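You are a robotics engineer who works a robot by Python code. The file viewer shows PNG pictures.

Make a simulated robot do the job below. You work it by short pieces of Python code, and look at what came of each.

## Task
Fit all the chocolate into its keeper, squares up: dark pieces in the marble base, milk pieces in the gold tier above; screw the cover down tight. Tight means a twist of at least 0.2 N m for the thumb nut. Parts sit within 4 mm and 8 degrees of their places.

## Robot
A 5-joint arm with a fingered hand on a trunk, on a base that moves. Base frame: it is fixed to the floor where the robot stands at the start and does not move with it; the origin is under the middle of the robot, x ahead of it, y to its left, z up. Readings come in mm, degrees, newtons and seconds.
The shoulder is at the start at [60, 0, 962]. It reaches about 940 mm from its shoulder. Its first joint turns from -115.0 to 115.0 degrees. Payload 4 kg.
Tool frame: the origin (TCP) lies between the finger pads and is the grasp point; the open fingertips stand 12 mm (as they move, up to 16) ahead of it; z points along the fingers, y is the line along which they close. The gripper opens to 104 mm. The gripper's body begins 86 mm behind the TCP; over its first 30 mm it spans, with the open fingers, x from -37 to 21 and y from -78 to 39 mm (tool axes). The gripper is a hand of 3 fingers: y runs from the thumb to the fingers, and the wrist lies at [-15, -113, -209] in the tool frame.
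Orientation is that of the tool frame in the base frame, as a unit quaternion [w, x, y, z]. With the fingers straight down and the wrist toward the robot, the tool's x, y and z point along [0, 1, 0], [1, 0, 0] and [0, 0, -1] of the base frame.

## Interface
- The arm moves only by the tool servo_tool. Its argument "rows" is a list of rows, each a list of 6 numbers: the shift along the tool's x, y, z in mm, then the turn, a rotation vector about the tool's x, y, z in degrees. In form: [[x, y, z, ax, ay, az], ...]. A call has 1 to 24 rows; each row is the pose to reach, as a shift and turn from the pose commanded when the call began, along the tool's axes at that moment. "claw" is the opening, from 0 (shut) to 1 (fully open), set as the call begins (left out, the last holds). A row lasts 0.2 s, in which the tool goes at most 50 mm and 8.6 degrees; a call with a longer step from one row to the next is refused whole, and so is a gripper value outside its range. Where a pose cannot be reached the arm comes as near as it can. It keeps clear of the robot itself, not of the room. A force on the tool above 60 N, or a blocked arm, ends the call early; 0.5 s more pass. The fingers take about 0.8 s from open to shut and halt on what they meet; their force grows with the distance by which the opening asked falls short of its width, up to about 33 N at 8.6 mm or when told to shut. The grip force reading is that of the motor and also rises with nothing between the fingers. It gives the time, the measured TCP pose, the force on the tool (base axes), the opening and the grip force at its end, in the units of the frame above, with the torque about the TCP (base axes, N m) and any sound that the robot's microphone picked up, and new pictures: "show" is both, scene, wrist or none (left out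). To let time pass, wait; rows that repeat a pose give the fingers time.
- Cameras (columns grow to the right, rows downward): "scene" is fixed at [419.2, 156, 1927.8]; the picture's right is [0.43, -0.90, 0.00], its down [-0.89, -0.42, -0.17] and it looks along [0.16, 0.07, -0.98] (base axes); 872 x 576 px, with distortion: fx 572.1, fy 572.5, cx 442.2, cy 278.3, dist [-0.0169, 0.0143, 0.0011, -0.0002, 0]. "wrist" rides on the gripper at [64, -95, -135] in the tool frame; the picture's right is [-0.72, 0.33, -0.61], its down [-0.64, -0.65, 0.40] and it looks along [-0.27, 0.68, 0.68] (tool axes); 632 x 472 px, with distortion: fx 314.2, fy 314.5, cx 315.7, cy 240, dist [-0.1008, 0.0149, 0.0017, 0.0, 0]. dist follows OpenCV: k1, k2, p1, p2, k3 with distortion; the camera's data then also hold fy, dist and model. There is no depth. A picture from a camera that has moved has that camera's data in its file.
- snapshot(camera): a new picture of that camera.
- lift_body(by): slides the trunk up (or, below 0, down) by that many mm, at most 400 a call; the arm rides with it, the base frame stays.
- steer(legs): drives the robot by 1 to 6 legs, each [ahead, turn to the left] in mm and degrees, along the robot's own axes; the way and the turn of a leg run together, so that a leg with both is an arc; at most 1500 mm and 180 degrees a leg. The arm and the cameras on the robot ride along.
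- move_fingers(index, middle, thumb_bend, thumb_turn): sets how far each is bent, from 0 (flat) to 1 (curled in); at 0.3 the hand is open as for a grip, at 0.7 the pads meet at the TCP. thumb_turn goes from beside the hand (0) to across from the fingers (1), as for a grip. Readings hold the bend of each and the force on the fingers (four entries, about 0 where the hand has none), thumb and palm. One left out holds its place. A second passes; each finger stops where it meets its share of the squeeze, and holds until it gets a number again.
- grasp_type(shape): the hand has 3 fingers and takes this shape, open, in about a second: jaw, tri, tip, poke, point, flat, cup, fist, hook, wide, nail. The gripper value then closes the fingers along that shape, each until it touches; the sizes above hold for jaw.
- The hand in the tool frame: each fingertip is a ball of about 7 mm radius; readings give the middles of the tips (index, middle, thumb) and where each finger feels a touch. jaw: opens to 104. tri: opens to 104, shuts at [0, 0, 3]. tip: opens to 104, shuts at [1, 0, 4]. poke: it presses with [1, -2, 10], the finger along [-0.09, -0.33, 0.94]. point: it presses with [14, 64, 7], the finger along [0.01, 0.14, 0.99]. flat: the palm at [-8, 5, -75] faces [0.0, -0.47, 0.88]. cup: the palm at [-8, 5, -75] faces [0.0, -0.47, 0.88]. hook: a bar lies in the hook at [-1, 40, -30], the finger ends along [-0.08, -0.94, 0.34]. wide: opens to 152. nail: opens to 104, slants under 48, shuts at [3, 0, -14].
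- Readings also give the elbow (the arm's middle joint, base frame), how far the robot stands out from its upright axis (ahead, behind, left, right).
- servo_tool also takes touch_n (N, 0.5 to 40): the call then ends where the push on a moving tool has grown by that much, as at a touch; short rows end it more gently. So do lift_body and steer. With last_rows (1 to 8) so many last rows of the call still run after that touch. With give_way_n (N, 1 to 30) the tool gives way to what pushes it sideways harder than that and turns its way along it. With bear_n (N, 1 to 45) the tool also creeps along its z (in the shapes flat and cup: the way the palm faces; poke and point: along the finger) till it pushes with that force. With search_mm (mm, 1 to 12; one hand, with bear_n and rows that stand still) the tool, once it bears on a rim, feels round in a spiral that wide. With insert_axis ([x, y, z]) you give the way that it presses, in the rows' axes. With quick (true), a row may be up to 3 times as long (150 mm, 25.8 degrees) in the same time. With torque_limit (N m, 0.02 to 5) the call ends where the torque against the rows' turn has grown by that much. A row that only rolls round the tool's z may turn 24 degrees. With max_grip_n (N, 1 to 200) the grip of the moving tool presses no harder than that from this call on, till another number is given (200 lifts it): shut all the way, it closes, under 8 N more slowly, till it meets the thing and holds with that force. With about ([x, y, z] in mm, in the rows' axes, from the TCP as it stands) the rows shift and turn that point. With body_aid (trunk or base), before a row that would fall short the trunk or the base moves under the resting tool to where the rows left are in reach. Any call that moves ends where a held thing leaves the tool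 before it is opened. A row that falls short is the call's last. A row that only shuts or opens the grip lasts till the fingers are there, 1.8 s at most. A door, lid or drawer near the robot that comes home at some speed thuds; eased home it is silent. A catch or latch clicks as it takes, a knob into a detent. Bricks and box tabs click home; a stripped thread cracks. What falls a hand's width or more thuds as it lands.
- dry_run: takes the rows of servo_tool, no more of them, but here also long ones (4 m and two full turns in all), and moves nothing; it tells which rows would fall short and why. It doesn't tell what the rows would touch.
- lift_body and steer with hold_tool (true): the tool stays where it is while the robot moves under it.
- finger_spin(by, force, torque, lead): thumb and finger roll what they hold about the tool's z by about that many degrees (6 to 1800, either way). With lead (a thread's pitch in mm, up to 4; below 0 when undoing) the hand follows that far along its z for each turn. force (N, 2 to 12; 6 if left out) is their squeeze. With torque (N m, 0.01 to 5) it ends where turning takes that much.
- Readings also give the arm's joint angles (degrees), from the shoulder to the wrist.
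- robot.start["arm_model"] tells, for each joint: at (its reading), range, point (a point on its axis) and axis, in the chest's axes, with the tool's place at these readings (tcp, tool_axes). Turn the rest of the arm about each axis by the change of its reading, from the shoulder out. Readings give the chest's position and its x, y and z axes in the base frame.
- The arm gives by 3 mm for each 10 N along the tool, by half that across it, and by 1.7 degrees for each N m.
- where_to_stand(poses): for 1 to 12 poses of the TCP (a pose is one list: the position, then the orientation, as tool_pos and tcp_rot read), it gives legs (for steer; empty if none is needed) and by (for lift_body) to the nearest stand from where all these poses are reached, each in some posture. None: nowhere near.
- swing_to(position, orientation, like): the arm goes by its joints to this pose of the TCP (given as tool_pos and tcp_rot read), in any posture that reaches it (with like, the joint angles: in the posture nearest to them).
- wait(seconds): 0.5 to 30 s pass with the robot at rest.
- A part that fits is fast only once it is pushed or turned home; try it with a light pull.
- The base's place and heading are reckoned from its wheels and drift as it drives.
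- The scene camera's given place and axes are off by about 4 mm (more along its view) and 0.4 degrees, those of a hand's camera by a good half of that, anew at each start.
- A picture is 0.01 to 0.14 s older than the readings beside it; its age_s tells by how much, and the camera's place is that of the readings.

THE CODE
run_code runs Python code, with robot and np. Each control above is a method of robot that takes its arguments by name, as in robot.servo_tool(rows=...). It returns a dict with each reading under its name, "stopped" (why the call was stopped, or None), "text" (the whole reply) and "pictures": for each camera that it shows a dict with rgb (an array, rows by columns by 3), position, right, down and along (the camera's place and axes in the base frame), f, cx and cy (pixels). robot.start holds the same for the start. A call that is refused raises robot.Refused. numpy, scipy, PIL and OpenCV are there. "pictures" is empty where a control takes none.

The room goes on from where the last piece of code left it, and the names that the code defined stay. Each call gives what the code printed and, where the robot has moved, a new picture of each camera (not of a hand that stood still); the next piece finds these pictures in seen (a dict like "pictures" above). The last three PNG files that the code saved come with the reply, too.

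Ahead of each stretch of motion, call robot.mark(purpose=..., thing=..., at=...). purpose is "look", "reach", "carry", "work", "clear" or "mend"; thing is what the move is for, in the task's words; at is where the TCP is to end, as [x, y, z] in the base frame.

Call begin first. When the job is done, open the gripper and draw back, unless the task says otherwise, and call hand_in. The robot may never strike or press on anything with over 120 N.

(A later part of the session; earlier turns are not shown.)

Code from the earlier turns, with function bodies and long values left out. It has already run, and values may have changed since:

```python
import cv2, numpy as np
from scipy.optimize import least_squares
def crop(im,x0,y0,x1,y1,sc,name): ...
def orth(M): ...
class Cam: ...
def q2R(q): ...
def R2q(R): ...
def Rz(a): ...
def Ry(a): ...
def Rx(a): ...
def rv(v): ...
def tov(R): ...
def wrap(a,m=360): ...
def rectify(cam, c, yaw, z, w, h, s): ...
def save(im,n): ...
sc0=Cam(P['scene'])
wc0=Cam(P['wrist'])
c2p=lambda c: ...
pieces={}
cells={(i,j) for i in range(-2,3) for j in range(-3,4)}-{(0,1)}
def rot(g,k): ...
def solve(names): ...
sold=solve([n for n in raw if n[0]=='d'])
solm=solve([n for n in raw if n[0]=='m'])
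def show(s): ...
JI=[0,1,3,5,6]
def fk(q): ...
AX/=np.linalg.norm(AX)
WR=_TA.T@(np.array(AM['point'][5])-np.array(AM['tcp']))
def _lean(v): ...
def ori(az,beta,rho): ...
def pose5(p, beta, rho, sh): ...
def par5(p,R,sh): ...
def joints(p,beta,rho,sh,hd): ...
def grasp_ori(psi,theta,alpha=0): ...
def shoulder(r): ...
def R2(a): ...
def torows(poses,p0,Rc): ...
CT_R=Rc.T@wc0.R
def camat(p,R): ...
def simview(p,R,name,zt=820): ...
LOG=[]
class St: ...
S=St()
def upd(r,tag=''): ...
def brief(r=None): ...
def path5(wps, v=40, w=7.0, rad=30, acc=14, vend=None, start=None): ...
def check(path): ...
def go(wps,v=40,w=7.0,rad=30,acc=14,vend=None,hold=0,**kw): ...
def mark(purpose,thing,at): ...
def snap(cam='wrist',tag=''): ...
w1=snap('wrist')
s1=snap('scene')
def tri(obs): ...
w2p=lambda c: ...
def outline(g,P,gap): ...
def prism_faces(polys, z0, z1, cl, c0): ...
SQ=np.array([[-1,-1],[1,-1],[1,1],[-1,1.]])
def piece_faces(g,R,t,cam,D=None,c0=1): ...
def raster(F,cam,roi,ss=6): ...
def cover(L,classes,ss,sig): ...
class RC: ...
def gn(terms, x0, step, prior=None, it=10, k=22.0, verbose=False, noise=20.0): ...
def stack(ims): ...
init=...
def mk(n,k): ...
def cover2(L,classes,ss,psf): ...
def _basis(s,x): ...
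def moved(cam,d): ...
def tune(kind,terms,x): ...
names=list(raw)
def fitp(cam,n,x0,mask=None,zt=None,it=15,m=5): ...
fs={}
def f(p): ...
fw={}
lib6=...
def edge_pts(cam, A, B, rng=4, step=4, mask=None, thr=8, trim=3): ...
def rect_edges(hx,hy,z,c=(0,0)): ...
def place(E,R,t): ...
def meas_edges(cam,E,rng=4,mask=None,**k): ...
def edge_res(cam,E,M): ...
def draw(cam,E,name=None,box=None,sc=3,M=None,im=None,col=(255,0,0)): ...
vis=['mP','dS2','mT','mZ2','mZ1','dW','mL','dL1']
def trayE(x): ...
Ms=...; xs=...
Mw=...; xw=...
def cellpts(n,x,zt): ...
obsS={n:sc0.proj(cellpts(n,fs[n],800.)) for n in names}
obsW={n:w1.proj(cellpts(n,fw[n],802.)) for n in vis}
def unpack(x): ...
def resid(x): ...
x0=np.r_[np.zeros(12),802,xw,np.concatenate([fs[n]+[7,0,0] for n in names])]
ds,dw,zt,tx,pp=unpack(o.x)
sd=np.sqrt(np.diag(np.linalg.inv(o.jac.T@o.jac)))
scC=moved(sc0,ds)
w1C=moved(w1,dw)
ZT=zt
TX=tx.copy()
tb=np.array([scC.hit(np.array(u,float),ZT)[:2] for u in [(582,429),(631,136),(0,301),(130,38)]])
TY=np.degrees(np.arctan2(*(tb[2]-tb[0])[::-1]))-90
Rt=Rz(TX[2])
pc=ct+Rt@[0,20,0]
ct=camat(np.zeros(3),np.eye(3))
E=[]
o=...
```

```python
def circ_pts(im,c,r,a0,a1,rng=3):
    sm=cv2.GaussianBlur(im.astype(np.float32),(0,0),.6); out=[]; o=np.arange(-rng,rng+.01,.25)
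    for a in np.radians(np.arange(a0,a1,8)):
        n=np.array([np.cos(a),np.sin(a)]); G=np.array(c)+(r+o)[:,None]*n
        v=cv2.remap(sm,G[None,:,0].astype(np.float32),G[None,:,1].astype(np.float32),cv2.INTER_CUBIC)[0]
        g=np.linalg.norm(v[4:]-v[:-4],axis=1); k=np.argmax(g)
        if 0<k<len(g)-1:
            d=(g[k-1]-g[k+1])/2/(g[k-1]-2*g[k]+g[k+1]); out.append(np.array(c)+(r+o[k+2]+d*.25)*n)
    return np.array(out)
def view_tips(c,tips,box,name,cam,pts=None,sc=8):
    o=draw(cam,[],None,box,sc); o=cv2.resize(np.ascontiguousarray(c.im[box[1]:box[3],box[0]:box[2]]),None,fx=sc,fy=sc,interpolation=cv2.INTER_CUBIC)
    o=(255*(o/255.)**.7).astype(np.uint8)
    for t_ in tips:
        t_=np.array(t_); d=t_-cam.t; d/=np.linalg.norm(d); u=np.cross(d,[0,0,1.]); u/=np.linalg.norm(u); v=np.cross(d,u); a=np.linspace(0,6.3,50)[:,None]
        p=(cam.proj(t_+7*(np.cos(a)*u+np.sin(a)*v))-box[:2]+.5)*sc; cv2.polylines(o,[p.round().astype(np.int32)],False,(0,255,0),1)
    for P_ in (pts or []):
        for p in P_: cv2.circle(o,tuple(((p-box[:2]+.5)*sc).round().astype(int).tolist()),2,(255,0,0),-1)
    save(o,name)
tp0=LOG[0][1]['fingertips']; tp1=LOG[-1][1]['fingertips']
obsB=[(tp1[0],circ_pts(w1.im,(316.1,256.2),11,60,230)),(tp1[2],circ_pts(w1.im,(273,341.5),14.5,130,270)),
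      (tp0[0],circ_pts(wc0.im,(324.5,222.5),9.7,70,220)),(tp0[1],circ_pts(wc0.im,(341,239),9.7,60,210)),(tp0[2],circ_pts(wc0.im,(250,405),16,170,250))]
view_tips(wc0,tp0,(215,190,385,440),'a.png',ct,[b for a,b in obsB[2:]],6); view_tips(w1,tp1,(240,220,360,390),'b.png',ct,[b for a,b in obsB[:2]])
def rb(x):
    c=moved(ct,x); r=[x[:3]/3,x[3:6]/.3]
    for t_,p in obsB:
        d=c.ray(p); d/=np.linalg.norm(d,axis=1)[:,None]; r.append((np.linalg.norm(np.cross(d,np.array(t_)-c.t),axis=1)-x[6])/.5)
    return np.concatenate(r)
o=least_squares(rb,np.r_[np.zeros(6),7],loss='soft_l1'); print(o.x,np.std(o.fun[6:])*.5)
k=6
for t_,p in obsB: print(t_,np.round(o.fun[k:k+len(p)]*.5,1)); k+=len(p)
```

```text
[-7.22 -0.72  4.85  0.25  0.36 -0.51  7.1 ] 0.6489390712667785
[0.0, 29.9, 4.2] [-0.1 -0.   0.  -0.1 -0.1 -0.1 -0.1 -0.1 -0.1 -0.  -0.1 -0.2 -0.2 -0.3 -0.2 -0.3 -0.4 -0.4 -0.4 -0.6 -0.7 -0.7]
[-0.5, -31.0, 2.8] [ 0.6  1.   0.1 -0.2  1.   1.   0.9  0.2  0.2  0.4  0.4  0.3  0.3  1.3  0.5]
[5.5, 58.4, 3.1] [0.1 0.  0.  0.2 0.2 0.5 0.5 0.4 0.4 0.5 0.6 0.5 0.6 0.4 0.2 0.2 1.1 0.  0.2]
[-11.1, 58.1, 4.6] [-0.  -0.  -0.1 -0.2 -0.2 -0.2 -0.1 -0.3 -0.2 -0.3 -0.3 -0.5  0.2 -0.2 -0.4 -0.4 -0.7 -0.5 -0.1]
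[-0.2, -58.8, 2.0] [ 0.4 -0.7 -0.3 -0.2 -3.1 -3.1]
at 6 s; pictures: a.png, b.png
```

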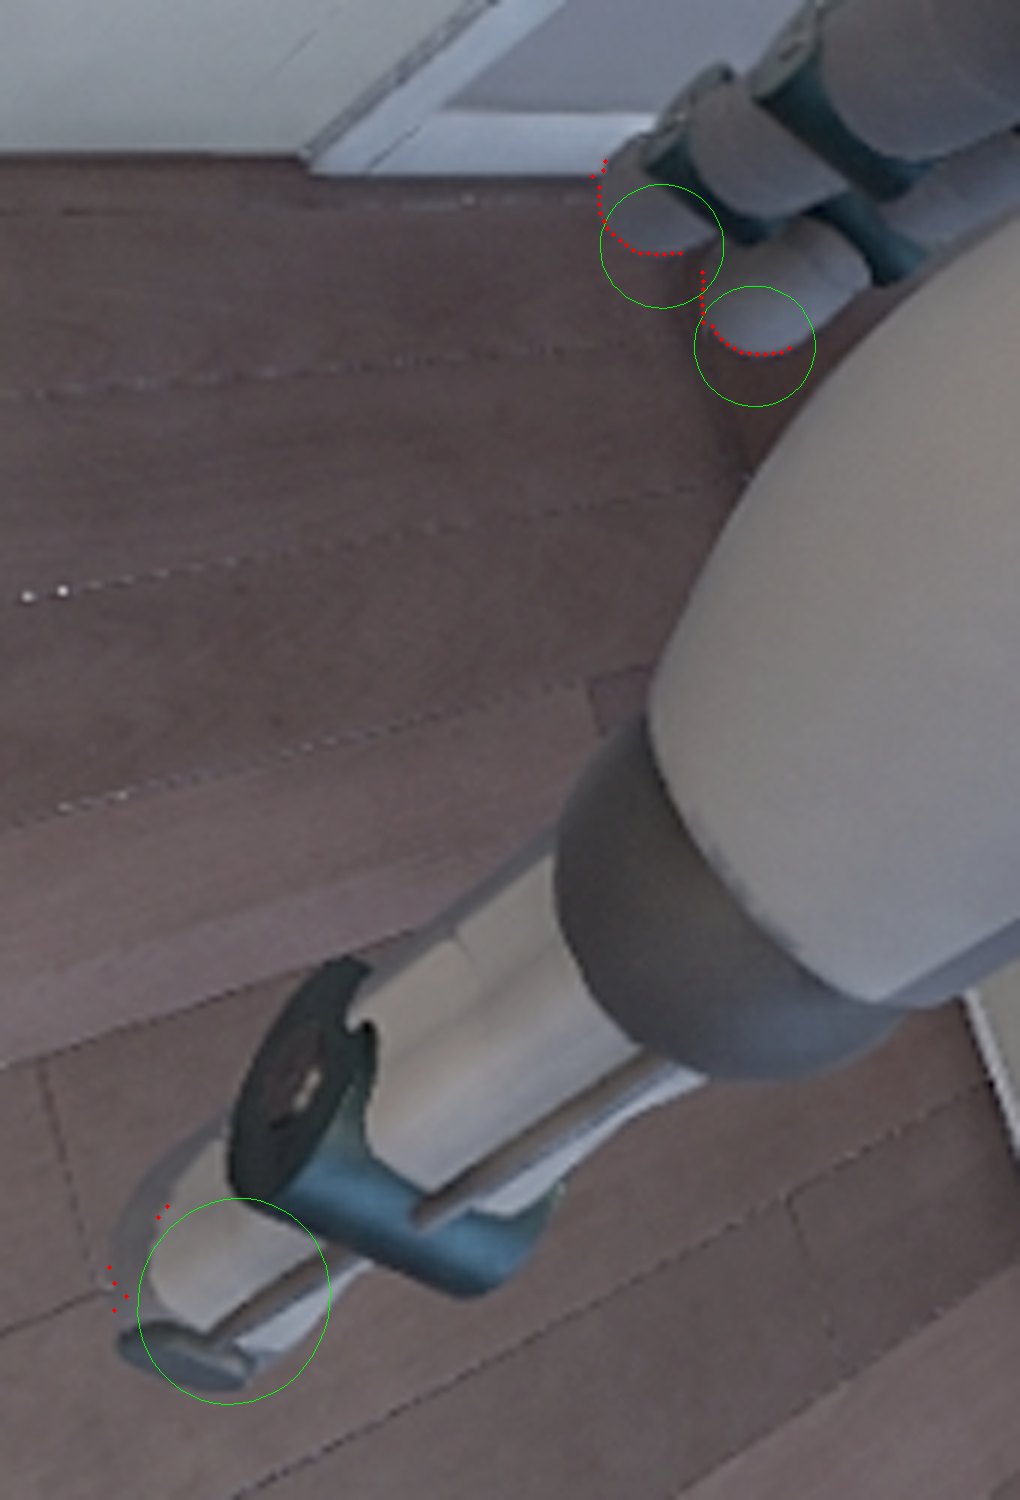

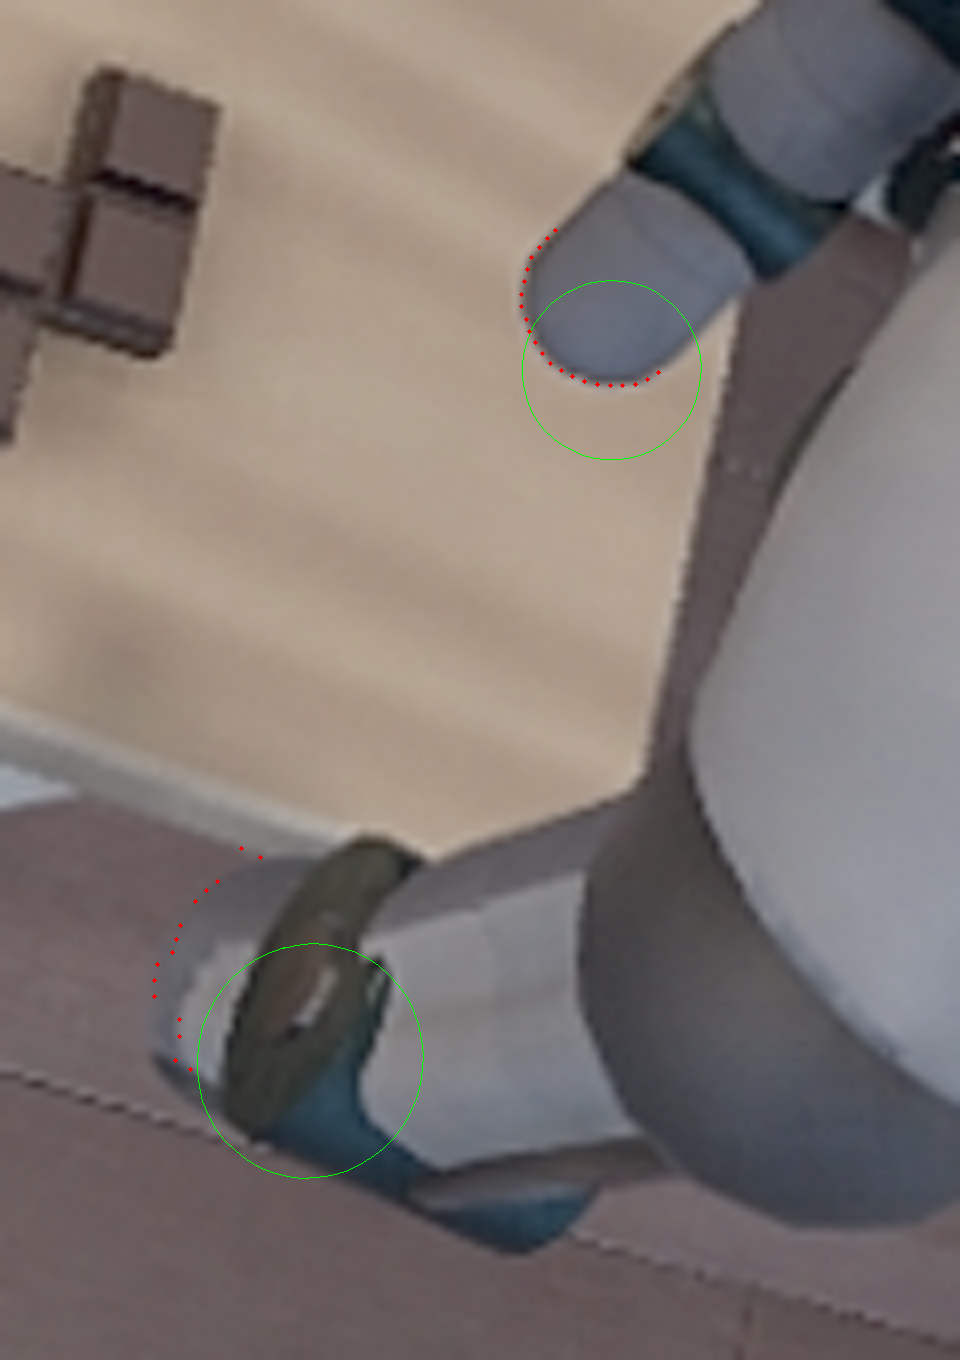

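```python
TYW=13.11
def toT(p): return np.asarray(p)[...,:2]@R2(TYW)
def frT(p): return np.asarray(p)@R2(TYW).T
sol={**sold[0],**solm[0]}
ZF={'d':TX[3]-7,'m':TX[3]-7+13.5}
def placements(n):
    s=sol[n][0]; out=[]
    for k in range(4):
        g=rot(pieces[n]['g'],k); o=np.array(min(s))-np.array(min(map(tuple,g.tolist())))
        if frozenset(map(tuple,(g+o).tolist()))==s: out.append((k,o))
    return out
def grasps(n):
    g=pieces[n]['g']; cs=set(map(tuple,g.tolist())); com=g.mean(0)*20; out=[]
    for ax in (0,1):
        o=1-ax; runs={}
        for v in sorted(set(g[:,o])):
            u=sorted(c[ax] for c in cs if c[o]==v); runs[v]=(u[0],u[-1])
        for v,(a,b) in runs.items():
            lo,hi=v*20-4.,v*20+4.
            for s_ in (-1,1):
                nb=runs.get(v+s_)
                if nb==(a,b): lo,hi=(v*20-10,hi) if s_<0 else (lo,v*20+10)
                elif nb and (nb[0]<a or nb[1]>b): lo,hi=(v*20-1.,hi) if s_<0 else (lo,v*20+1.)
            c=np.zeros(2); c[ax]=(a+b)*10; c[o]=np.clip(com[o],lo,hi)
            for d in (0,180):
                e=dict(c=c,dir=90*ax+d,w=(b-a+1)*20-1.,off=abs(c[o]-com[o]))
                if not any(np.allclose(c,x['c']) and x['dir']==e['dir'] for x in out): out.append(e)
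    return out
def hand_spheres(w):
    h=w/2+7; S_=[]
    def seg(a,b,r0,r1,n=4):
        for t in np.linspace(0,1,n): S_.append([*(np.array(a)*(1-t)+np.array(b)*t),r0*(1-t)+r1*t])
    seg((0,h,4),(2,h+14,-11),7,8.5); seg((2,h+14,-11),(5,min(h+30,60),-35),9,9.5); seg((5,min(h+30,60),-35),(8,50,-75),9.5,11)
    seg((0,-h,3.5),(0,-h-12,-17),7.5,10); seg((0,-h-12,-17),(0,-h*.5-28,-45),10,12); seg((0,-h*.5-25,-55),(0,-20,-85),17,18)
    seg((-9,-4,-47),(-10,12,-40),7,8.5); seg((-10,12,-40),(-11,35,-45),8.5,9.5); seg((-11,35,-45),(-11,48,-75),9.5,10)
    seg((-8,30,-90),(-8,-60,-130),28,35); seg((57,-94,-140),(57,-110,-155),25,25,2); seg((-15,-71,-153),(-15,-113,-209),45,55,3)
    return np.array(S_)
def sd_box(P_,c,yaw,h,ztop):
    q=np.abs((P_[:,:2]-c)@R2(yaw))-h; d=np.c_[q,P_[:,2]-ztop]
    return np.linalg.norm(np.maximum(d,0),axis=1)+np.minimum(d.max(1),0)
POST=np.array(TX[:2])+R2(TX[2])@[0,20]
tc=scC.hit(c2p([(428,816),(684,963),(575,1155),(317,998)]),ZT+9)[:,:2]; e=tc[0]-tc[1]+tc[3]-tc[2]; TIER=np.r_[tc.mean(0),np.degrees(np.arctan2(e[1],e[0]))-90]
cc=scC.hit((np.array([(437,60),(925,335),(530,975),(38,665)])+.5)/10-.5+[290,90],ZT+25)[:,:2]; e=cc[3]-cc[0]+cc[2]-cc[1]; COVER=np.r_[cc.mean(0),np.degrees(np.arctan2(e[1],e[0]))-90]
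NUT=scC.hit(c2p((1246,852)),ZT+20)[:2]
print(TIER,np.linalg.norm(tc[0]-tc[1]),np.linalg.norm(tc[1]-tc[2]),COVER,np.linalg.norm(cc[0]-cc[1]),np.linalg.norm(cc[1]-cc[2]),NUT)
def clear(p,R,w,n,at):
    H=hand_spheres(w); P_=H[:,:3]@R.T+p; r=H[:,3]
    d=[sd_box(P_,POST,TX[2],[4.5,4.5],880)-r,sd_box(P_,POST,TX[2],[9,9],ZF[n[0]]+11.5)-r,1030-toT(P_)[:,0]-r]
    if at=='pick':
        d+=[sd_box(P_,TX[:2],TX[2],TX[6:8],TX[3])-r,sd_box(P_,COVER[:2],COVER[2],[55,76],ZT+32)-r,sd_box(P_,NUT,0,[12,12],ZT+22)-r]
        if n[0]=='d': d.append(sd_box(P_,TIER[:2],TIER[2],[54,74],ZT+13)-r)
        for m in names:
            if m!=n and not(n[0]=='m' and m[0]=='d'):
                for c in cellpts(m,pieces[m]['x'],ZT):
                    if np.linalg.norm(c[:2]-p[:2])<90: d.append(sd_box(P_,c[:2],pieces[m]['x'][2],[9.5,9.5],ZT+11)-r)
    return min(x.min() for x in d)
LEG=np.array([[444,-158],[444,-203],[490,-203],[490,-158.]])
def base_ok(T,m=0):
    T=np.asarray(T); dx=np.maximum(414-T[...,0],0); dy=np.maximum(-225-T[...,1],0)
    return (np.hypot(dx,dy)>=270+m)&(np.min(np.linalg.norm(T[...,None,:]-LEG,axis=-1),-1)>=335+m)&(T[...,0]<=690-m)&(T[...,1]<=900)&(np.linalg.norm(T-[950,-200],axis=-1)>=345)
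G=np.stack(np.meshgrid(np.arange(-60,720,30.),np.arange(-850,800,30.)),-1).reshape(-1,2)
toward=np.array([750,26])-G; toward/=np.linalg.norm(toward,axis=1)[:,None]
G=G[base_ok(G-35*toward)&(np.hypot(np.maximum(414-G[:,0],0),np.maximum(-225-G[:,1],0))<=np.where(G[:,1]<-225,560,440))&(G[:,0]<=700)]
G=np.vstack([toT(S.sh),G]); GW=frT(G); print(len(G))
CN=np.array([170,-480.])
def dist2(A,B):
    d=np.linalg.norm(A[:,None]-B[None],axis=-1); ok=np.ones_like(d,bool)
    for t in (.25,.5,.75): ok&=base_ok(A[:,None]*t+B[None]*(1-t),-45)
    return np.where(ok,d,np.linalg.norm(A-CN,axis=1)[:,None]+np.linalg.norm(B-CN,axis=1)[None])
DD=dist2(G,G); DRV=np.where(DD<1,0,1+DD/500).astype(np.float32)
THS=np.arange(-36,36.1,2)
def stand_theta(c,psi,z,flip):
    # for each stand: the tilt at which a level pinch at c with heading psi is reachable, and the wrist's distance
    err=[];rr=[];rho=[]
    for th in THS:
        R=grasp_ori(psi,th); w=np.r_[c,z]+R@(WR-[0,0,4]); a=R@AX; d=w[:2]-GW
        err.append(wrap(np.degrees(np.arctan2(a[1],a[0])-np.arctan2(d[:,1],d[:,0]))+180*flip)); rr.append(np.linalg.norm(d,axis=1))
    err=np.array(err); rr=np.array(rr); th=np.full(len(GW),np.nan); r=th.copy()
    for k in range(len(THS)-1):
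        m=(err[k]*err[k+1]<=0)&(abs(err[k])<20); f=err[k][m]/(err[k][m]-err[k+1][m]); th[m]=THS[k]+2*f; r[m]=rr[k][m]
    bad=~((r>(430 if flip else 305))&(r<685))
    if flip: bad|=abs(th)<9
    th[bad]=np.nan; return th,r
OPT={}
for n in names:
    x=pieces[n]['x']; OPT[n]=[]
    for k,o in placements(n):
        for g in grasps(n):
            if g['off']>14: continue
            c1=x[:2]+R2(x[2])@g['c']; ps1=x[2]+g['dir']; c2t=o*20+R2(90*k)@g['c']; c2=TX[:2]+R2(TX[2])@c2t; ps2=TX[2]+90*k+g['dir']
            for f1,f2 in ((0,0),(1,0),(0,1)):
                t1,r1=stand_theta(c1,ps1,ZT+8,f1); t2,r2=stand_theta(c2,ps2,ZF[n[0]]+8,f2)
                M=abs(t1[:,None]-t2[None])<1.5
                if not M.any(): continue
                cl=np.array([min(clear(np.r_[c1,ZT+8]-grasp_ori(ps1,t)@[0,0,4],grasp_ori(ps1,t),g['w']+10,n,'pick'),clear(np.r_[c2,ZF[n[0]]+8]-grasp_ori(ps2,t)@[0,0,4],grasp_ori(ps2,t),g['w']+5,n,'place')) for t in THS])
                c_=np.interp(np.nan_to_num(t1),THS,cl)
                ca=(t1/25)**2*.8+np.maximum(r1-640,0)/60+np.where(c_<1.5,99,np.maximum(5-c_,0)*.25); cb=np.maximum(r2-640,0)/60
                C=np.where(M,DRV+ca[:,None]+cb[None],999).astype(np.float32)+(g['off']/10)**2*.7+.3*(g['w']>50)+f1+1.5*f2
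                if C.min()>90: continue
                u=R2(90*k+g['dir'])@[1,0]; v=np.array([-u[1],u[0]])
                under=[{tuple(np.round((c2t+s_*u*(g['w']/2+7)+e*v)/20).astype(int).tolist()) for e in (-3,3)} for s_ in (-1,1)]
                OPT[n].append(dict(k=k,o=o,g=g,f1=f1,f2=f2,C=C,t1=t1,t2=t2,r1=r1,r2=r2,cl=cl,under=under[0]|under[1],ps2=wrap(90*k+g['dir']),c2t=c2t))
    print(n,len(OPT[n]),[(round(float(o['C'].min()),1),int(o['ps2']),int(o['g']['w']),round(float(o['g']['off'])),o['f1'],o['f2']) for o in sorted(OPT[n],key=lambda o:o['C'].min())[:7]])
```

```text
[488.05 268.19  -5.17] 146.22151768304923 106.89783750012849 [769.86 556.53  85.69] 119.69937762285375 158.05079899807262 [700.53 -35.39]
485
dI 4 [(2.8, 0, 19, 0, 0, 0), (3.6, 0, 19, 10, 0, 0), (3.6, 0, 19, 10, 0, 0), (3.9, -90, 59, 0, 0, 0)]
dF 2 [(2.6, 0, 39, 3, 0, 0), (3.5, 90, 59, 0, 0, 0)]
dX 6 [(1.6, 0, 59, 0, 0, 0), (2.3, 90, 59, 0, 0, 0), (3.5, -90, 59, 0, 0, 1), (3.8, 0, 59, 0, 0, 0), (4.7, 90, 59, 0, 0, 0), (6.4, -90, 59, 0, 0, 1)]
dL1 2 [(5.0, 0, 59, 1, 0, 0), (5.9, 0, 19, 14, 0, 0)]
dW 1 [(2.0, 90, 39, 3, 0, 0)]
dL2 1 [(4.4, 0, 19, 14, 1, 0)]
dS1 4 [(1.3, 90, 39, 9, 0, 0), (1.5, 90, 39, 9, 0, 0), (3.6, -90, 39, 9, 0, 1), (4.6, -90, 39, 9, 0, 1)]
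dS2 6 [(1.8, 90, 39, 0, 0, 0), (1.9, 0, 39, 9, 0, 0), (2.2, 0, 39, 9, 0, 0), (2.8, 90, 39, 0, 1, 0), (2.9, 0, 39, 9, 1, 0), (3.1, 0, 39, 9, 1, 0)]
mS1 4 [(4.2, 90, 39, 0, 0, 0), (4.4, 0, 39, 9, 0, 0), (4.7, 0, 39, 9, 0, 0), (5.7, -90, 39, 0, 0, 1)]
mS2 4 [(1.0, 90, 39, 9, 0, 0), (1.0, 90, 39, 9, 0, 0), (3.6, -90, 39, 9, 0, 1), (3.9, -90, 39, 9, 0, 1)]
mI 11 [(2.7, 0, 59, 0, 0, 0), (2.7, 90, 19, 0, 0, 0), (3.4, 90, 19, 10, 0, 0), (3.5, 90, 19, 10, 0, 0), (4.0, 0, 59, 0, 1, 0), (4.3, -90, 19, 0, 0, 1), (4.4, 90, 19, 0, 1, 0)]
mL 4 [(4.3, 0, 19, 4, 0, 0), (5.0, 0, 39, 11, 0, 0), (5.5, -90, 59, 1, 0, 1), (6.1, -90, 59, 1, 0, 0)]
mZ1 3 [(2.7, 90, 19, 0, 0, 0), (4.0, 0, 59, 0, 0, 0), (5.1, 0, 59, 0, 1, 0)]
mZ2 3 [(1.7, 90, 59, 0, 0, 0), (3.3, 90, 59, 0, 1, 0), (3.6, -90, 59, 0, 0, 1)]
mT 2 [(3.0, 0, 59, 1, 0, 0), (4.2, 0, 19, 14, 0, 0)]
mP 5 [(1.6, 0, 39, 0, 0, 0), (1.9, 0, 39, 6, 0, 0), (2.8, 90, 59, 4, 0, 0), (5.5, 0, 39, 0, 1, 0), (5.6, 0, 39, 6, 1, 0)]
at 6 s; pictures: none, as the robot has not moved
```

```python
def drop_pen(o,placed):
    occ=set().union(*[sol[m][0] for m in placed]) if placed else set()
    if o['under']&occ: return 2.0
    if any(c not in cells for c in o['under']): return .3
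    return 0.
def plan_layer(ns,f0,done=()):
    N=len(G); F={frozenset():(f0,None)}; layers=[[frozenset()]]
    for step in range(len(ns)):
        new={}
        for s in layers[-1]:
            f=F[s][0]; A=f[:,None]+DRV; ga=A.argmin(0); g=A[ga,np.arange(N)]
            for n in ns:
                if n in s: continue
                t=s|{n}
                if t not in new: new[t]=(np.full(N,1e4,np.float32),[None]*N)
                for oi,o in enumerate(OPT[n]):
                    if 'ia' not in o: o['ia']=np.where(o['C'].min(1)<90)[0]; o['ib']=np.where(o['C'].min(0)<90)[0]; o['Cs']=o['C'][np.ix_(o['ia'],o['ib'])]
                    B=g[o['ia'],None]+o['Cs']+drop_pen(o,list(s)+list(done)); a=B.argmin(0); v=B[a,np.arange(len(a))]
                    for j in np.where(v<new[t][0][o['ib']])[0]:
                        b=o['ib'][j]; new[t][0][b]=v[j]; new[t][1][b]=(n,oi,o['ia'][a[j]],ga[o['ia'][a[j]]])
        F.update(new); layers.append(list(new))
    return F
def backtrack(F,ns,b=None,done=()):
    s=frozenset(ns); b=F[s][0].argmin() if b is None else b; print('cost',F[s][0][b]); out=[]
    while s:
        n,oi,a,prev=F[s][1][b]; s=s-{n}; out.append((n,oi,a,b,drop_pen(OPT[n][oi],list(s)+list(done)))); b=prev
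    for n,oi,a,b,dp in out[::-1]:
        o=OPT[n][oi]; print(n,'opt',oi,'ps2',o['ps2'],'c2',o['c2t'],'w',o['g']['w'],'off %.0f'%o['g']['off'],'flip',o['f1'],o['f2'],'th %.0f'%o['t1'][a],'pick',G[a],'r %.0f'%o['r1'][a],'place',G[b],'r %.0f'%o['r2'][b],'clear %.1f'%np.interp(o['t1'][a],THS,o['cl']),'drop',dp)
    return out[::-1]
dn=[n for n in names if n[0]=='d']; mn=[n for n in names if n[0]=='m']
f0=np.full(len(G),1e4,np.float32); f0[0]=0
Fd=plan_layer(dn,f0); pd_=backtrack(Fd,dn)
f0=np.full(len(G),1e4,np.float32); f0[np.linalg.norm(G-[120,26],axis=1).argmin()]=0
Fm=plan_layer(mn,f0); pm_=backtrack(Fm,mn)
```

```text
cost 35.714794
dS1 opt 1 ps2 90.0 c2 [39. 10.] w 39.0 off 9 flip 0 0 th -12 pick [ 660. -490.] r 681 place [ 660. -490.] r 424 clear 10.7 drop 0.0
dI opt 2 ps2 0.0 c2 [-40. -20.] w 19.0 off 0 flip 0 0 th 14 pick [ 660. -490.] r 658 place [  60. -280.] r 580 clear 12.9 drop 0.3
dL1 opt 1 ps2 0.0 c2 [ 20. -56.] w 59.0 off 1 flip 0 0 th -30 pick [ 660. -730.] r 581 place [150. 380.] r 593 clear 19.2 drop 0.3
dL2 opt 0 ps2 0.0 c2 [40. 41.] w 19.0 off 14 flip 1 0 th -11 pick [150. 380.] r 672 place [150. 200.] r 534 clear 7.7 drop 2.0
dX opt 0 ps2 0.0 c2 [ 20. -20.] w 59.0 off 0 flip 0 0 th 2 pick [150.  80.] r 640 place [150. -70.] r 510 clear 21.3 drop 0.3
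dF opt 1 ps2 90.0 c2 [-20. -40.] w 59.0 off 0 flip 0 0 th -26 pick [150. -70.] r 623 place [ 450. -550.] r 467 clear 8.1 drop 0.3
dS2 opt 2 ps2 90.0 c2 [-20.  50.] w 39.0 off 0 flip 0 0 th -8 pick [ 450. -550.] r 329 place [ 660. -640.] r 604 clear 3.6 drop 0.3
dW opt 0 ps2 90.0 c2 [-21.  10.] w 39.0 off 3 flip 0 0 th -26 pick [ 660. -640.] r 366 place [ 420. -550.] r 523 clear 8.6 drop 2.0
cost 29.892431
mI opt 2 ps2 90.0 c2 [ 20. -60.] w 19.0 off 0 flip 0 0 th -16 pick [120.  20.] r 437 place [ 600. -490.] r 364 clear 17.0 drop 0.3
mS2 opt 1 ps2 90.0 c2 [39. 30.] w 39.0 off 9 flip 0 0 th -18 pick [ 600. -490.] r 606 place [ 600. -490.] r 454 clear 18.0 drop 0.0
mZ2 opt 0 ps2 90.0 c2 [-20.  20.] w 59.0 off 0 flip 0 0 th -9 pick [ 450. -520.] r 429 place [ 600. -610.] r 551 clear 7.8 drop 0.0
mT opt 0 ps2 0.0 c2 [20. 56.] w 59.0 off 1 flip 0 0 th 10 pick [ 600. -610.] r 366 place [ 120. -130.] r 558 clear 13.6 drop 0.3
mS1 opt 2 ps2 0.0 c2 [-10. -41.] w 39.0 off 9 flip 0 0 th -34 pick [ 120. -130.] r 652 place [150. 410.] r 573 clear 19.6 drop 0.0
mP opt 2 ps2 0.0 c2 [ 30. -24.] w 39.0 off 0 flip 0 0 th -7 pick [150. 410.] r 426 place [120.  80.] r 550 clear 21.5 drop 0.3
mZ1 opt 0 ps2 90.0 c2 [-20. -20.] w 19.0 off 0 flip 0 0 th -5 pick [ 120. -160.] r 557 place [ 690. -700.] r 593 clear 5.3 drop 2.0
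mL opt 3 ps2 0.0 c2 [-40.  41.] w 19.0 off 4 flip 0 0 th -20 pick [ 690. -700.] r 514 place [150. 290.] r 474 clear 8.7 drop 2.0
at 6 s; pictures: none, as the robot has not moved
```

```python
for oi,o in enumerate(OPT['dS2']): print(oi,o['ps2'],o['c2t'],o['g'],o['f1'],o['f2'],o['t1'][0],o['C'][0].min(),G[o['C'][0].argmin()])
f0=np.min([o['C'][0]+drop_pen(o,[]) for o in OPT['dS2']],0)
rest=[n for n in dn if n!='dS2']; Fd=plan_layer(rest,f0,['dS2']); pd_=backtrack(Fd,rest,None,['dS2'])
```

```text
0 0.0 [-10.  41.] {'c': array([-10.,   1.]), 'dir': 0, 'w': 39.0, 'off': np.float64(9.0)} 0 0 -14.911466664327019 2.3730058355331423 [150. 230.]
1 0.0 [-30.  59.] {'c': array([-30.,  19.]), 'dir': 0, 'w': 39.0, 'off': np.float64(9.0)} 0 0 nan 999.567 [ 57.96 -13.91]
2 90.0 [-20.  50.] {'c': array([-20.,  10.]), 'dir': 90, 'w': 39.0, 'off': np.float64(0.0)} 0 0 nan 999.0 [ 57.96 -13.91]
3 0.0 [-30.  59.] {'c': array([-10.,   1.]), 'dir': 180, 'w': 39.0, 'off': np.float64(9.0)} 1 0 -15.278766611032907 3.417356459617615 [ 90. 260.]
4 0.0 [-10.  41.] {'c': array([-30.,  19.]), 'dir': 180, 'w': 39.0, 'off': np.float64(9.0)} 1 0 -13.852655728181594 3.3046350164413454 [ 90. 230.]
5 90.0 [-20.  50.] {'c': array([-20.,  10.]), 'dir': 270, 'w': 39.0, 'off': np.float64(0.0)} 1 0 nan 1000.0 [ 57.96 -13.91]
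cost 37.267998
dS1 opt 1 ps2 90.0 c2 [39. 10.] w 39.0 off 9 flip 0 0 th -12 pick [ 660. -490.] r 681 place [ 660. -490.] r 424 clear 10.7 drop 0.0
dI opt 2 ps2 0.0 c2 [-40. -20.] w 19.0 off 0 flip 0 0 th 14 pick [ 660. -490.] r 658 place [  60. -280.] r 580 clear 12.9 drop 0.3
dL1 opt 1 ps2 0.0 c2 [ 20. -56.] w 59.0 off 1 flip 0 0 th -30 pick [ 660. -730.] r 581 place [150. 380.] r 593 clear 19.2 drop 0.3
dL2 opt 0 ps2 0.0 c2 [40. 41.] w 19.0 off 14 flip 1 0 th -11 pick [150. 380.] r 672 place [150. 200.] r 534 clear 7.7 drop 2.0
dX opt 0 ps2 0.0 c2 [ 20. -20.] w 59.0 off 0 flip 0 0 th -4 pick [150. 200.] r 648 place [150.  20.] r 507 clear 19.5 drop 0.3
dF opt 1 ps2 90.0 c2 [-20. -40.] w 59.0 off 0 flip 0 0 th -33 pick [150.  20.] r 579 place [ 330. -580.] r 538 clear 8.6 drop 0.3
dW opt 0 ps2 90.0 c2 [-21.  10.] w 39.0 off 3 flip 0 0 th -19 pick [ 690. -760.] r 478 place [ 480. -640.] r 595 clear 8.6 drop 2.0
at 6 s; pictures: none, as the robot has not moved
```

```python
lib7=r'''
from scipy.optimize import brentq
def go(wps,v=40,w=7.0,rad=30,acc=14,vend=None,hold=0,**kw):
    path=path5(wps,v,w,rad,acc,vend); assert check(path); path=path+[path[-1]]*hold; assert len(path)<=24,len(path)
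    Rp=pose5(S.p,S.beta,S.rho,S.sh)[0]
    rows=[[float(x) for x in list(S.R.T@(p-S.p))+list(tov(Rp.T@R))] for p,R,d in path]
    r=robot.servo_tool(rows=rows,**kw); upd(r,'go'); brief()
    if r['stopped'] or 'short' in r['text'] or 'sound' in r['text']: print(r['text'])
    return r
def solve_grasp(c,psi,flip=0,tip=(0,0,4.),alpha=0,sh=None):
    # c: where the middle between the tips is to be; gives TCP pose as (x,y,z,beta,rho), tilt
    sh=S.sh if sh is None else sh
    def f(th):
        R=grasp_ori(psi,th,alpha); w=c+R@(WR-tip); a=R@AX; d=w[:2]-sh[:2]
        return wrap(np.degrees(np.arctan2(a[1],a[0])-np.arctan2(d[1],d[0]))+180*flip)
    th=brentq(f,-55,55); R=grasp_ori(psi,th,alpha); p=c-R@np.array(tip); az,b,rho,oop=par5(p,R,sh)
    return np.r_[p,b,rho],th
def up(w,dz): return np.array(w)+[0,0,dz,0,0]
def claw(w): return float(np.clip(w/103.5,0,1))
def tips(): return np.array(S.r['fingertips'])
'''
open('lib7.py','w').write(lib7); exec(lib7)
x=pieces['dS2']['x']; c=np.r_[x[:2]+R2(x[2])@[-10,0]+[0,-4],ZT-2+8]
wg,th=solve_grasp(c,x[2]); print(wg,th,joints(wg[:3],wg[3],wg[4],S.sh,S.hd))
mark('reach','dark chocolate S piece',wg)
go([up(wg,70),up(wg,32)],claw=claw(56)); print(S.r['fingertips'],S.r['joint angles'])
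w2=snap()
```

```text
[500.21  -6.03 811.19  39.65 -24.6 ] -15.408401554021829 [  0.61  22.91 137.61 -20.17 -24.6 ]
t 7.6 p [499.1, -4.0, 845.4] az -0.3 b 39.6 rho -24.3 oop -0.15 F [0.3, -0.5, 0.5] w 55.9 ff 0.1 stop None base [1.9, -1.3, 0.1] ch [-0.3, -0.4, 1040.7]
[[-0.7, 34.9, 3.4], [-8.9, -3.8, -47.5], [0.2, -36.0, 3.1]] [0.4, 17.0, 0.0, 137.7, 0.0, -14.2, -24.5]
at 8 s; pictures: scene, wrist
```

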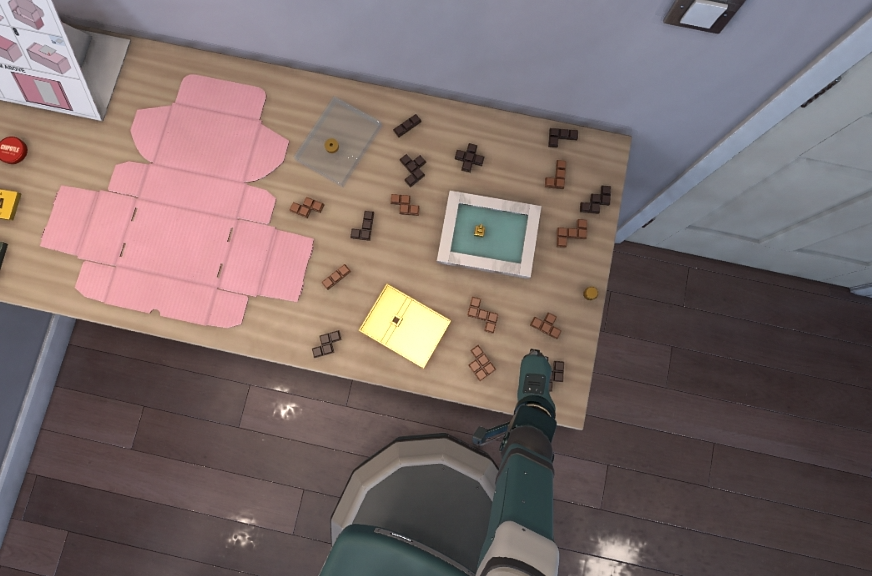

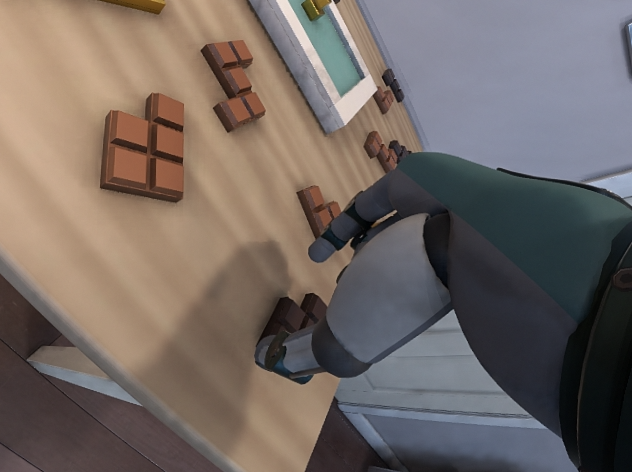

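```python
lib8=r'''
HE=np.zeros(6)
CT_R0=CT_R.copy(); CT_t0=np.array([62.6,-94.2,-135.6])
def toolcam(he=None,im=None):
    he=HE if he is None else he; c=wc0.copy(); c.R=rv(he[3:6])@CT_R0; c.t=CT_t0+he[:3]; c.im=im; return c
def camat(p,R,im=None,he=None):
    c=toolcam(he,im); c.t=p+R@c.t; c.R=R@c.R; return c
def avgpose(v):
    # the TCP from the reading, the picture's camera data and the joints
    R1=v.Rt; R2_=v.R@CT_R0.T; R=R1@rv(tov(R1.T@R2_)/2)
    q=[v.rd['joint angles'][i] for i in JI]; pf,Rf=fk(q); A=orth(np.array(v.rd['chest axes']).T); pf=A@pf+v.rd['chest position']+[0,0,.7]
    return (v.p+(v.t-R@CT_t0)+pf)/3,R
def handmask(w):
    # True where the hand does not hide the view
    c=toolcam(); m=np.zeros((472,632),np.uint8); t=np.array(w)
    cv2.fillPoly(m,[np.array([(632,200),(500,160),(408,146),(388,168),(352,195),(340,225),(345,262),(325,290),(318,335),(345,378),(385,372),(450,330),(480,400),(560,472),(632,472)])],1)
    def seg(a,b,r0,r1):
        for s in np.linspace(0,1,8):
            X=np.array(a)*(1-s)+np.array(b)*s; p=c.proj(X); cv2.circle(m,tuple(int(round(v)) for v in p),int(np.ceil((r0*(1-s)+r1*s)*c.f/((X-c.t)@c.R[:,2])+1.5)),1,-1)
    i=t[0]; th=t[2]; h=i[1]; k=np.clip((35-h)/35,-1,1)
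    seg(i,i+[2,14+4*k,-13+3*k],7.2,9.5); seg(i+[2,14+4*k,-13+3*k],(6,min(h+27,60),-36),10,11); seg((6,min(h+27,60),-36),(8,50,-70),11,12)
    h=-th[1]; k=np.clip((35-h)/35,-1,1); ip=th+[0,-12-4*k,-19+3*k]; mp=np.array([0,-h*.45-26,-46])
    seg(th,ip,8.3,9.5); seg(ip,ip+[.1,0,0],13,13); seg(ip,mp,10,12); seg(mp+[0,1,-6],(0,-24,-80),15.5,20)
    return m==0
def fit_piece(cam,n,x0,z,mask=None,free_z=False,search=0,m=4,it=20):
    g=pieces[n]['g']; f=lambda x,c: piece_faces(g,Rz(x[2]),np.array([x[0],x[1],x[3]]),c)
    x0=np.r_[x0[:3],z]; sc=np.linalg.norm(cam.t-[x0[0],x0[1],z])/cam.f
    if search:
        T=RC(cam,f,x0,mask=mask,m=int(search/sc)+3,ss=2); st=max(1.5,search/5); best=None
        for dx in np.arange(-search,search+.1,st):
            for dy in np.arange(-search,search+.1,st):
                c=(T.res(x0+[dx,dy,0,0])**2).sum()
                if best is None or c<best[0]: best=(c,x0+[dx,dy,0,0])
        x0=best[1]
    for rep in range(2):
        T=RC(cam,f,x0,mask=mask,m=m); idx=[0,1,2,3] if free_z and rep else [0,1,2]
        x0,sd,c=gn([(T,idx)],x0,[.35*sc,.35*sc,.8*sc,.4*sc],it=it,prior=(lambda x:(x[3:4]-z)/2.))
    return x0,sd,c,T
def cellpts(n,x,zt): return np.c_[pieces[n]['g']*20.@R2(x[2]).T+x[:2],np.full(len(pieces[n]['g']),zt+8)]
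def trayE(x): return place(rect_edges(x[4],x[5],x[3])+rect_edges(x[6],x[7],x[3]),Rz(x[2]),np.array([x[0],x[1],0]))
'''
open('lib8.py','w').write(lib8); exec(lib8)
obsB=[obsB[0],obsB[2],obsB[3],(w2.rd['fingertips'][0],circ_pts(w2.im,(318.7,251),10.8,60,230))]
BV=[dict(v=w1,obs=obsW,M=Mw)]
def run_ba(verbose=True,extra=None):
    global HE,scC,ZT,TX
    nv=len(BV); PR=[avgpose(b['v']) for b in BV]; nb=len(obsB); stands=sorted({b['v'].stand for b in BV}-{0}); base=22+3*len(names)
    def vc(x,i):
        d=x[base+6*i:base+6*i+6]; p,R=PR[i]; p=p+d[:3]; R=rv(d[3:])@R; s=BV[i]['v'].stand
        if s:
            e=x[base+6*nv+3*nb+3*stands.index(s):][:3]; c0=np.r_[BV[i]['v'].rd['chest position'][:2],0]; p=Rz(e[2])@(p-c0)+c0+[e[0],e[1],0]; R=Rz(e[2])@R
        return p,R,camat(p,R,BV[i]['v'].im,x[6:12])
    def resid(x):
        ds,he,zt,tx,pp=unpack(x); cs=moved(sc0,ds); r=[ds[:3]/4,ds[3:]/.4,he[:3]/4,he[3:]/.3,[(x[base-1]-7)/.25]]
        for n in names: r.append((cs.proj(cellpts(n,pp[n],zt))-obsS[n]).ravel()/.15)
        r.append(edge_res(cs,trayE(tx),Ms)/.4)
        for i,b in enumerate(BV):
            p,R,cw=vc(x,i); d=x[base+6*i:base+6*i+6]; r+=[d[:3]/.6,d[3:]/.08]
            for n in b['obs']: r.append((cw.proj(cellpts(n,pp[n],zt))-b['obs'][n]).ravel()/.25)
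            if b.get('M'): r.append(edge_res(cw,trayE(tx),b['M'])/.4)
            if b.get('touch') is not None: r.append([(min((p+R@t_)[2] for t_ in b['touch'])-x[base-1]-zt)/.3])
        c=toolcam(he)
        for i,(t_,p) in enumerate(obsB):
            e=x[base+6*nv+3*i:][:3]; d=c.ray(p); d/=np.linalg.norm(d,axis=1)[:,None]; r+=[e/.4,(np.linalg.norm(np.cross(d,np.array(t_)+e-c.t),axis=1)-x[base-1])/.3]
        r.append(x[base+6*nv+3*nb:]/np.tile([20,20,2],len(stands)))
        return np.concatenate(r)
    x0=np.r_[DS,HE,ZT,TX,np.concatenate([pieces[n]['x'] for n in names]),7,np.zeros(6*nv+3*nb+3*len(stands))]
    o=least_squares(resid,x0,loss='soft_l1'); ds,HE,ZT,TX,pp=unpack(o.x); DS[:]=ds; scC=moved(sc0,ds); sd=np.sqrt(np.diag(np.linalg.inv(o.jac.T@o.jac)))
    for n in names: pieces[n]['x']=pp[n].copy()
    for i,b in enumerate(BV): b['p'],b['R'],b['cam']=vc(o.x,i)
    if verbose: print('scene',ds,'\nHE',HE,sd[6:12],'\nZT',ZT,sd[12],'TX',TX,'ball',o.x[base-1],'rms',np.std(o.fun),'\nviews',o.x[base:base+6*nv].reshape(-1,6),o.x[base+6*nv:].reshape(-1,3))
DS=ds.copy(); run_ba()
def observe(v,ns,tray=True,search=5,cam=None):
    cam=cam or camat(*avgpose(v),v.im); mk_=handmask(v.rd['fingertips']); obs={}; pics=[]
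    for n in ns:
        x,sd,c,T=fit_piece(cam,n,pieces[n]['x'],ZT,mk_,True,search); obs[n]=cam.proj(cellpts(n,x,x[3])); print(n,x-np.r_[pieces[n]['x'],ZT],sd,round(c,1)); pics.append(T.pic(x,3))
    M=None
    if tray:
        x=TX.copy()
        for k in range(4):
            M=meas_edges(cam,trayE(x),5 if k<2 else 2,mask=mk_); o=least_squares(lambda y:np.r_[edge_res(cam,trayE(np.r_[y,TX[4:]]),M),(y-TX[:4])/[30,30,5,10]],x[:4],loss='soft_l1',f_scale=.2); x=np.r_[o.x,TX[4:]]
        print('tray',x[:4]-TX[:4],np.std(o.fun),len(o.fun)); draw(cam,trayE(x),'b.png',None,2,M)
    if pics: save(stack(pics),'a.png')
    return dict(v=v,obs=obs,M=M)
b2=observe(w2,['mP','mZ2'])
o=w2.im.copy(); o[~handmask(w2.rd['fingertips']),0]=160; crop(o,200,130,500,420,4,'c.png')
```

```text
scene [ 2.72 -0.3  -0.93 -0.1  -0.05 -0.18] 
HE [-4.28 -2.27  2.89  0.19 -0.06 -0.06] [1.02 1.85 1.86 0.1  0.12 0.25] 
ZT 798.537033496454 2.3472502516020404 TX [721.05 192.    15.28 824.6   50.55  70.62  73.37  93.31] ball 6.888845834485634 rms 0.32885588939141414 
views [[-0.05  0.01  0.02 -0.    0.    0.01]] [[-0.18  0.07 -0.11]
 [ 0.17 -0.06  0.11]
 [-0.37  0.19 -0.62]
 [ 0.52 -0.21  0.47]]
mP [-1.25 -0.92  0.08  2.93] [0.04 0.03 0.03 0.06] 5.8
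mZ2 [-1.01 -0.78  0.34  2.12] [0.13 0.07 0.05 0.11] 6.2
tray [-0.64 -0.62 -0.14  1.34] 0.11287336555965789 127
at 8 s; pictures: b.png, a.png, c.png
```

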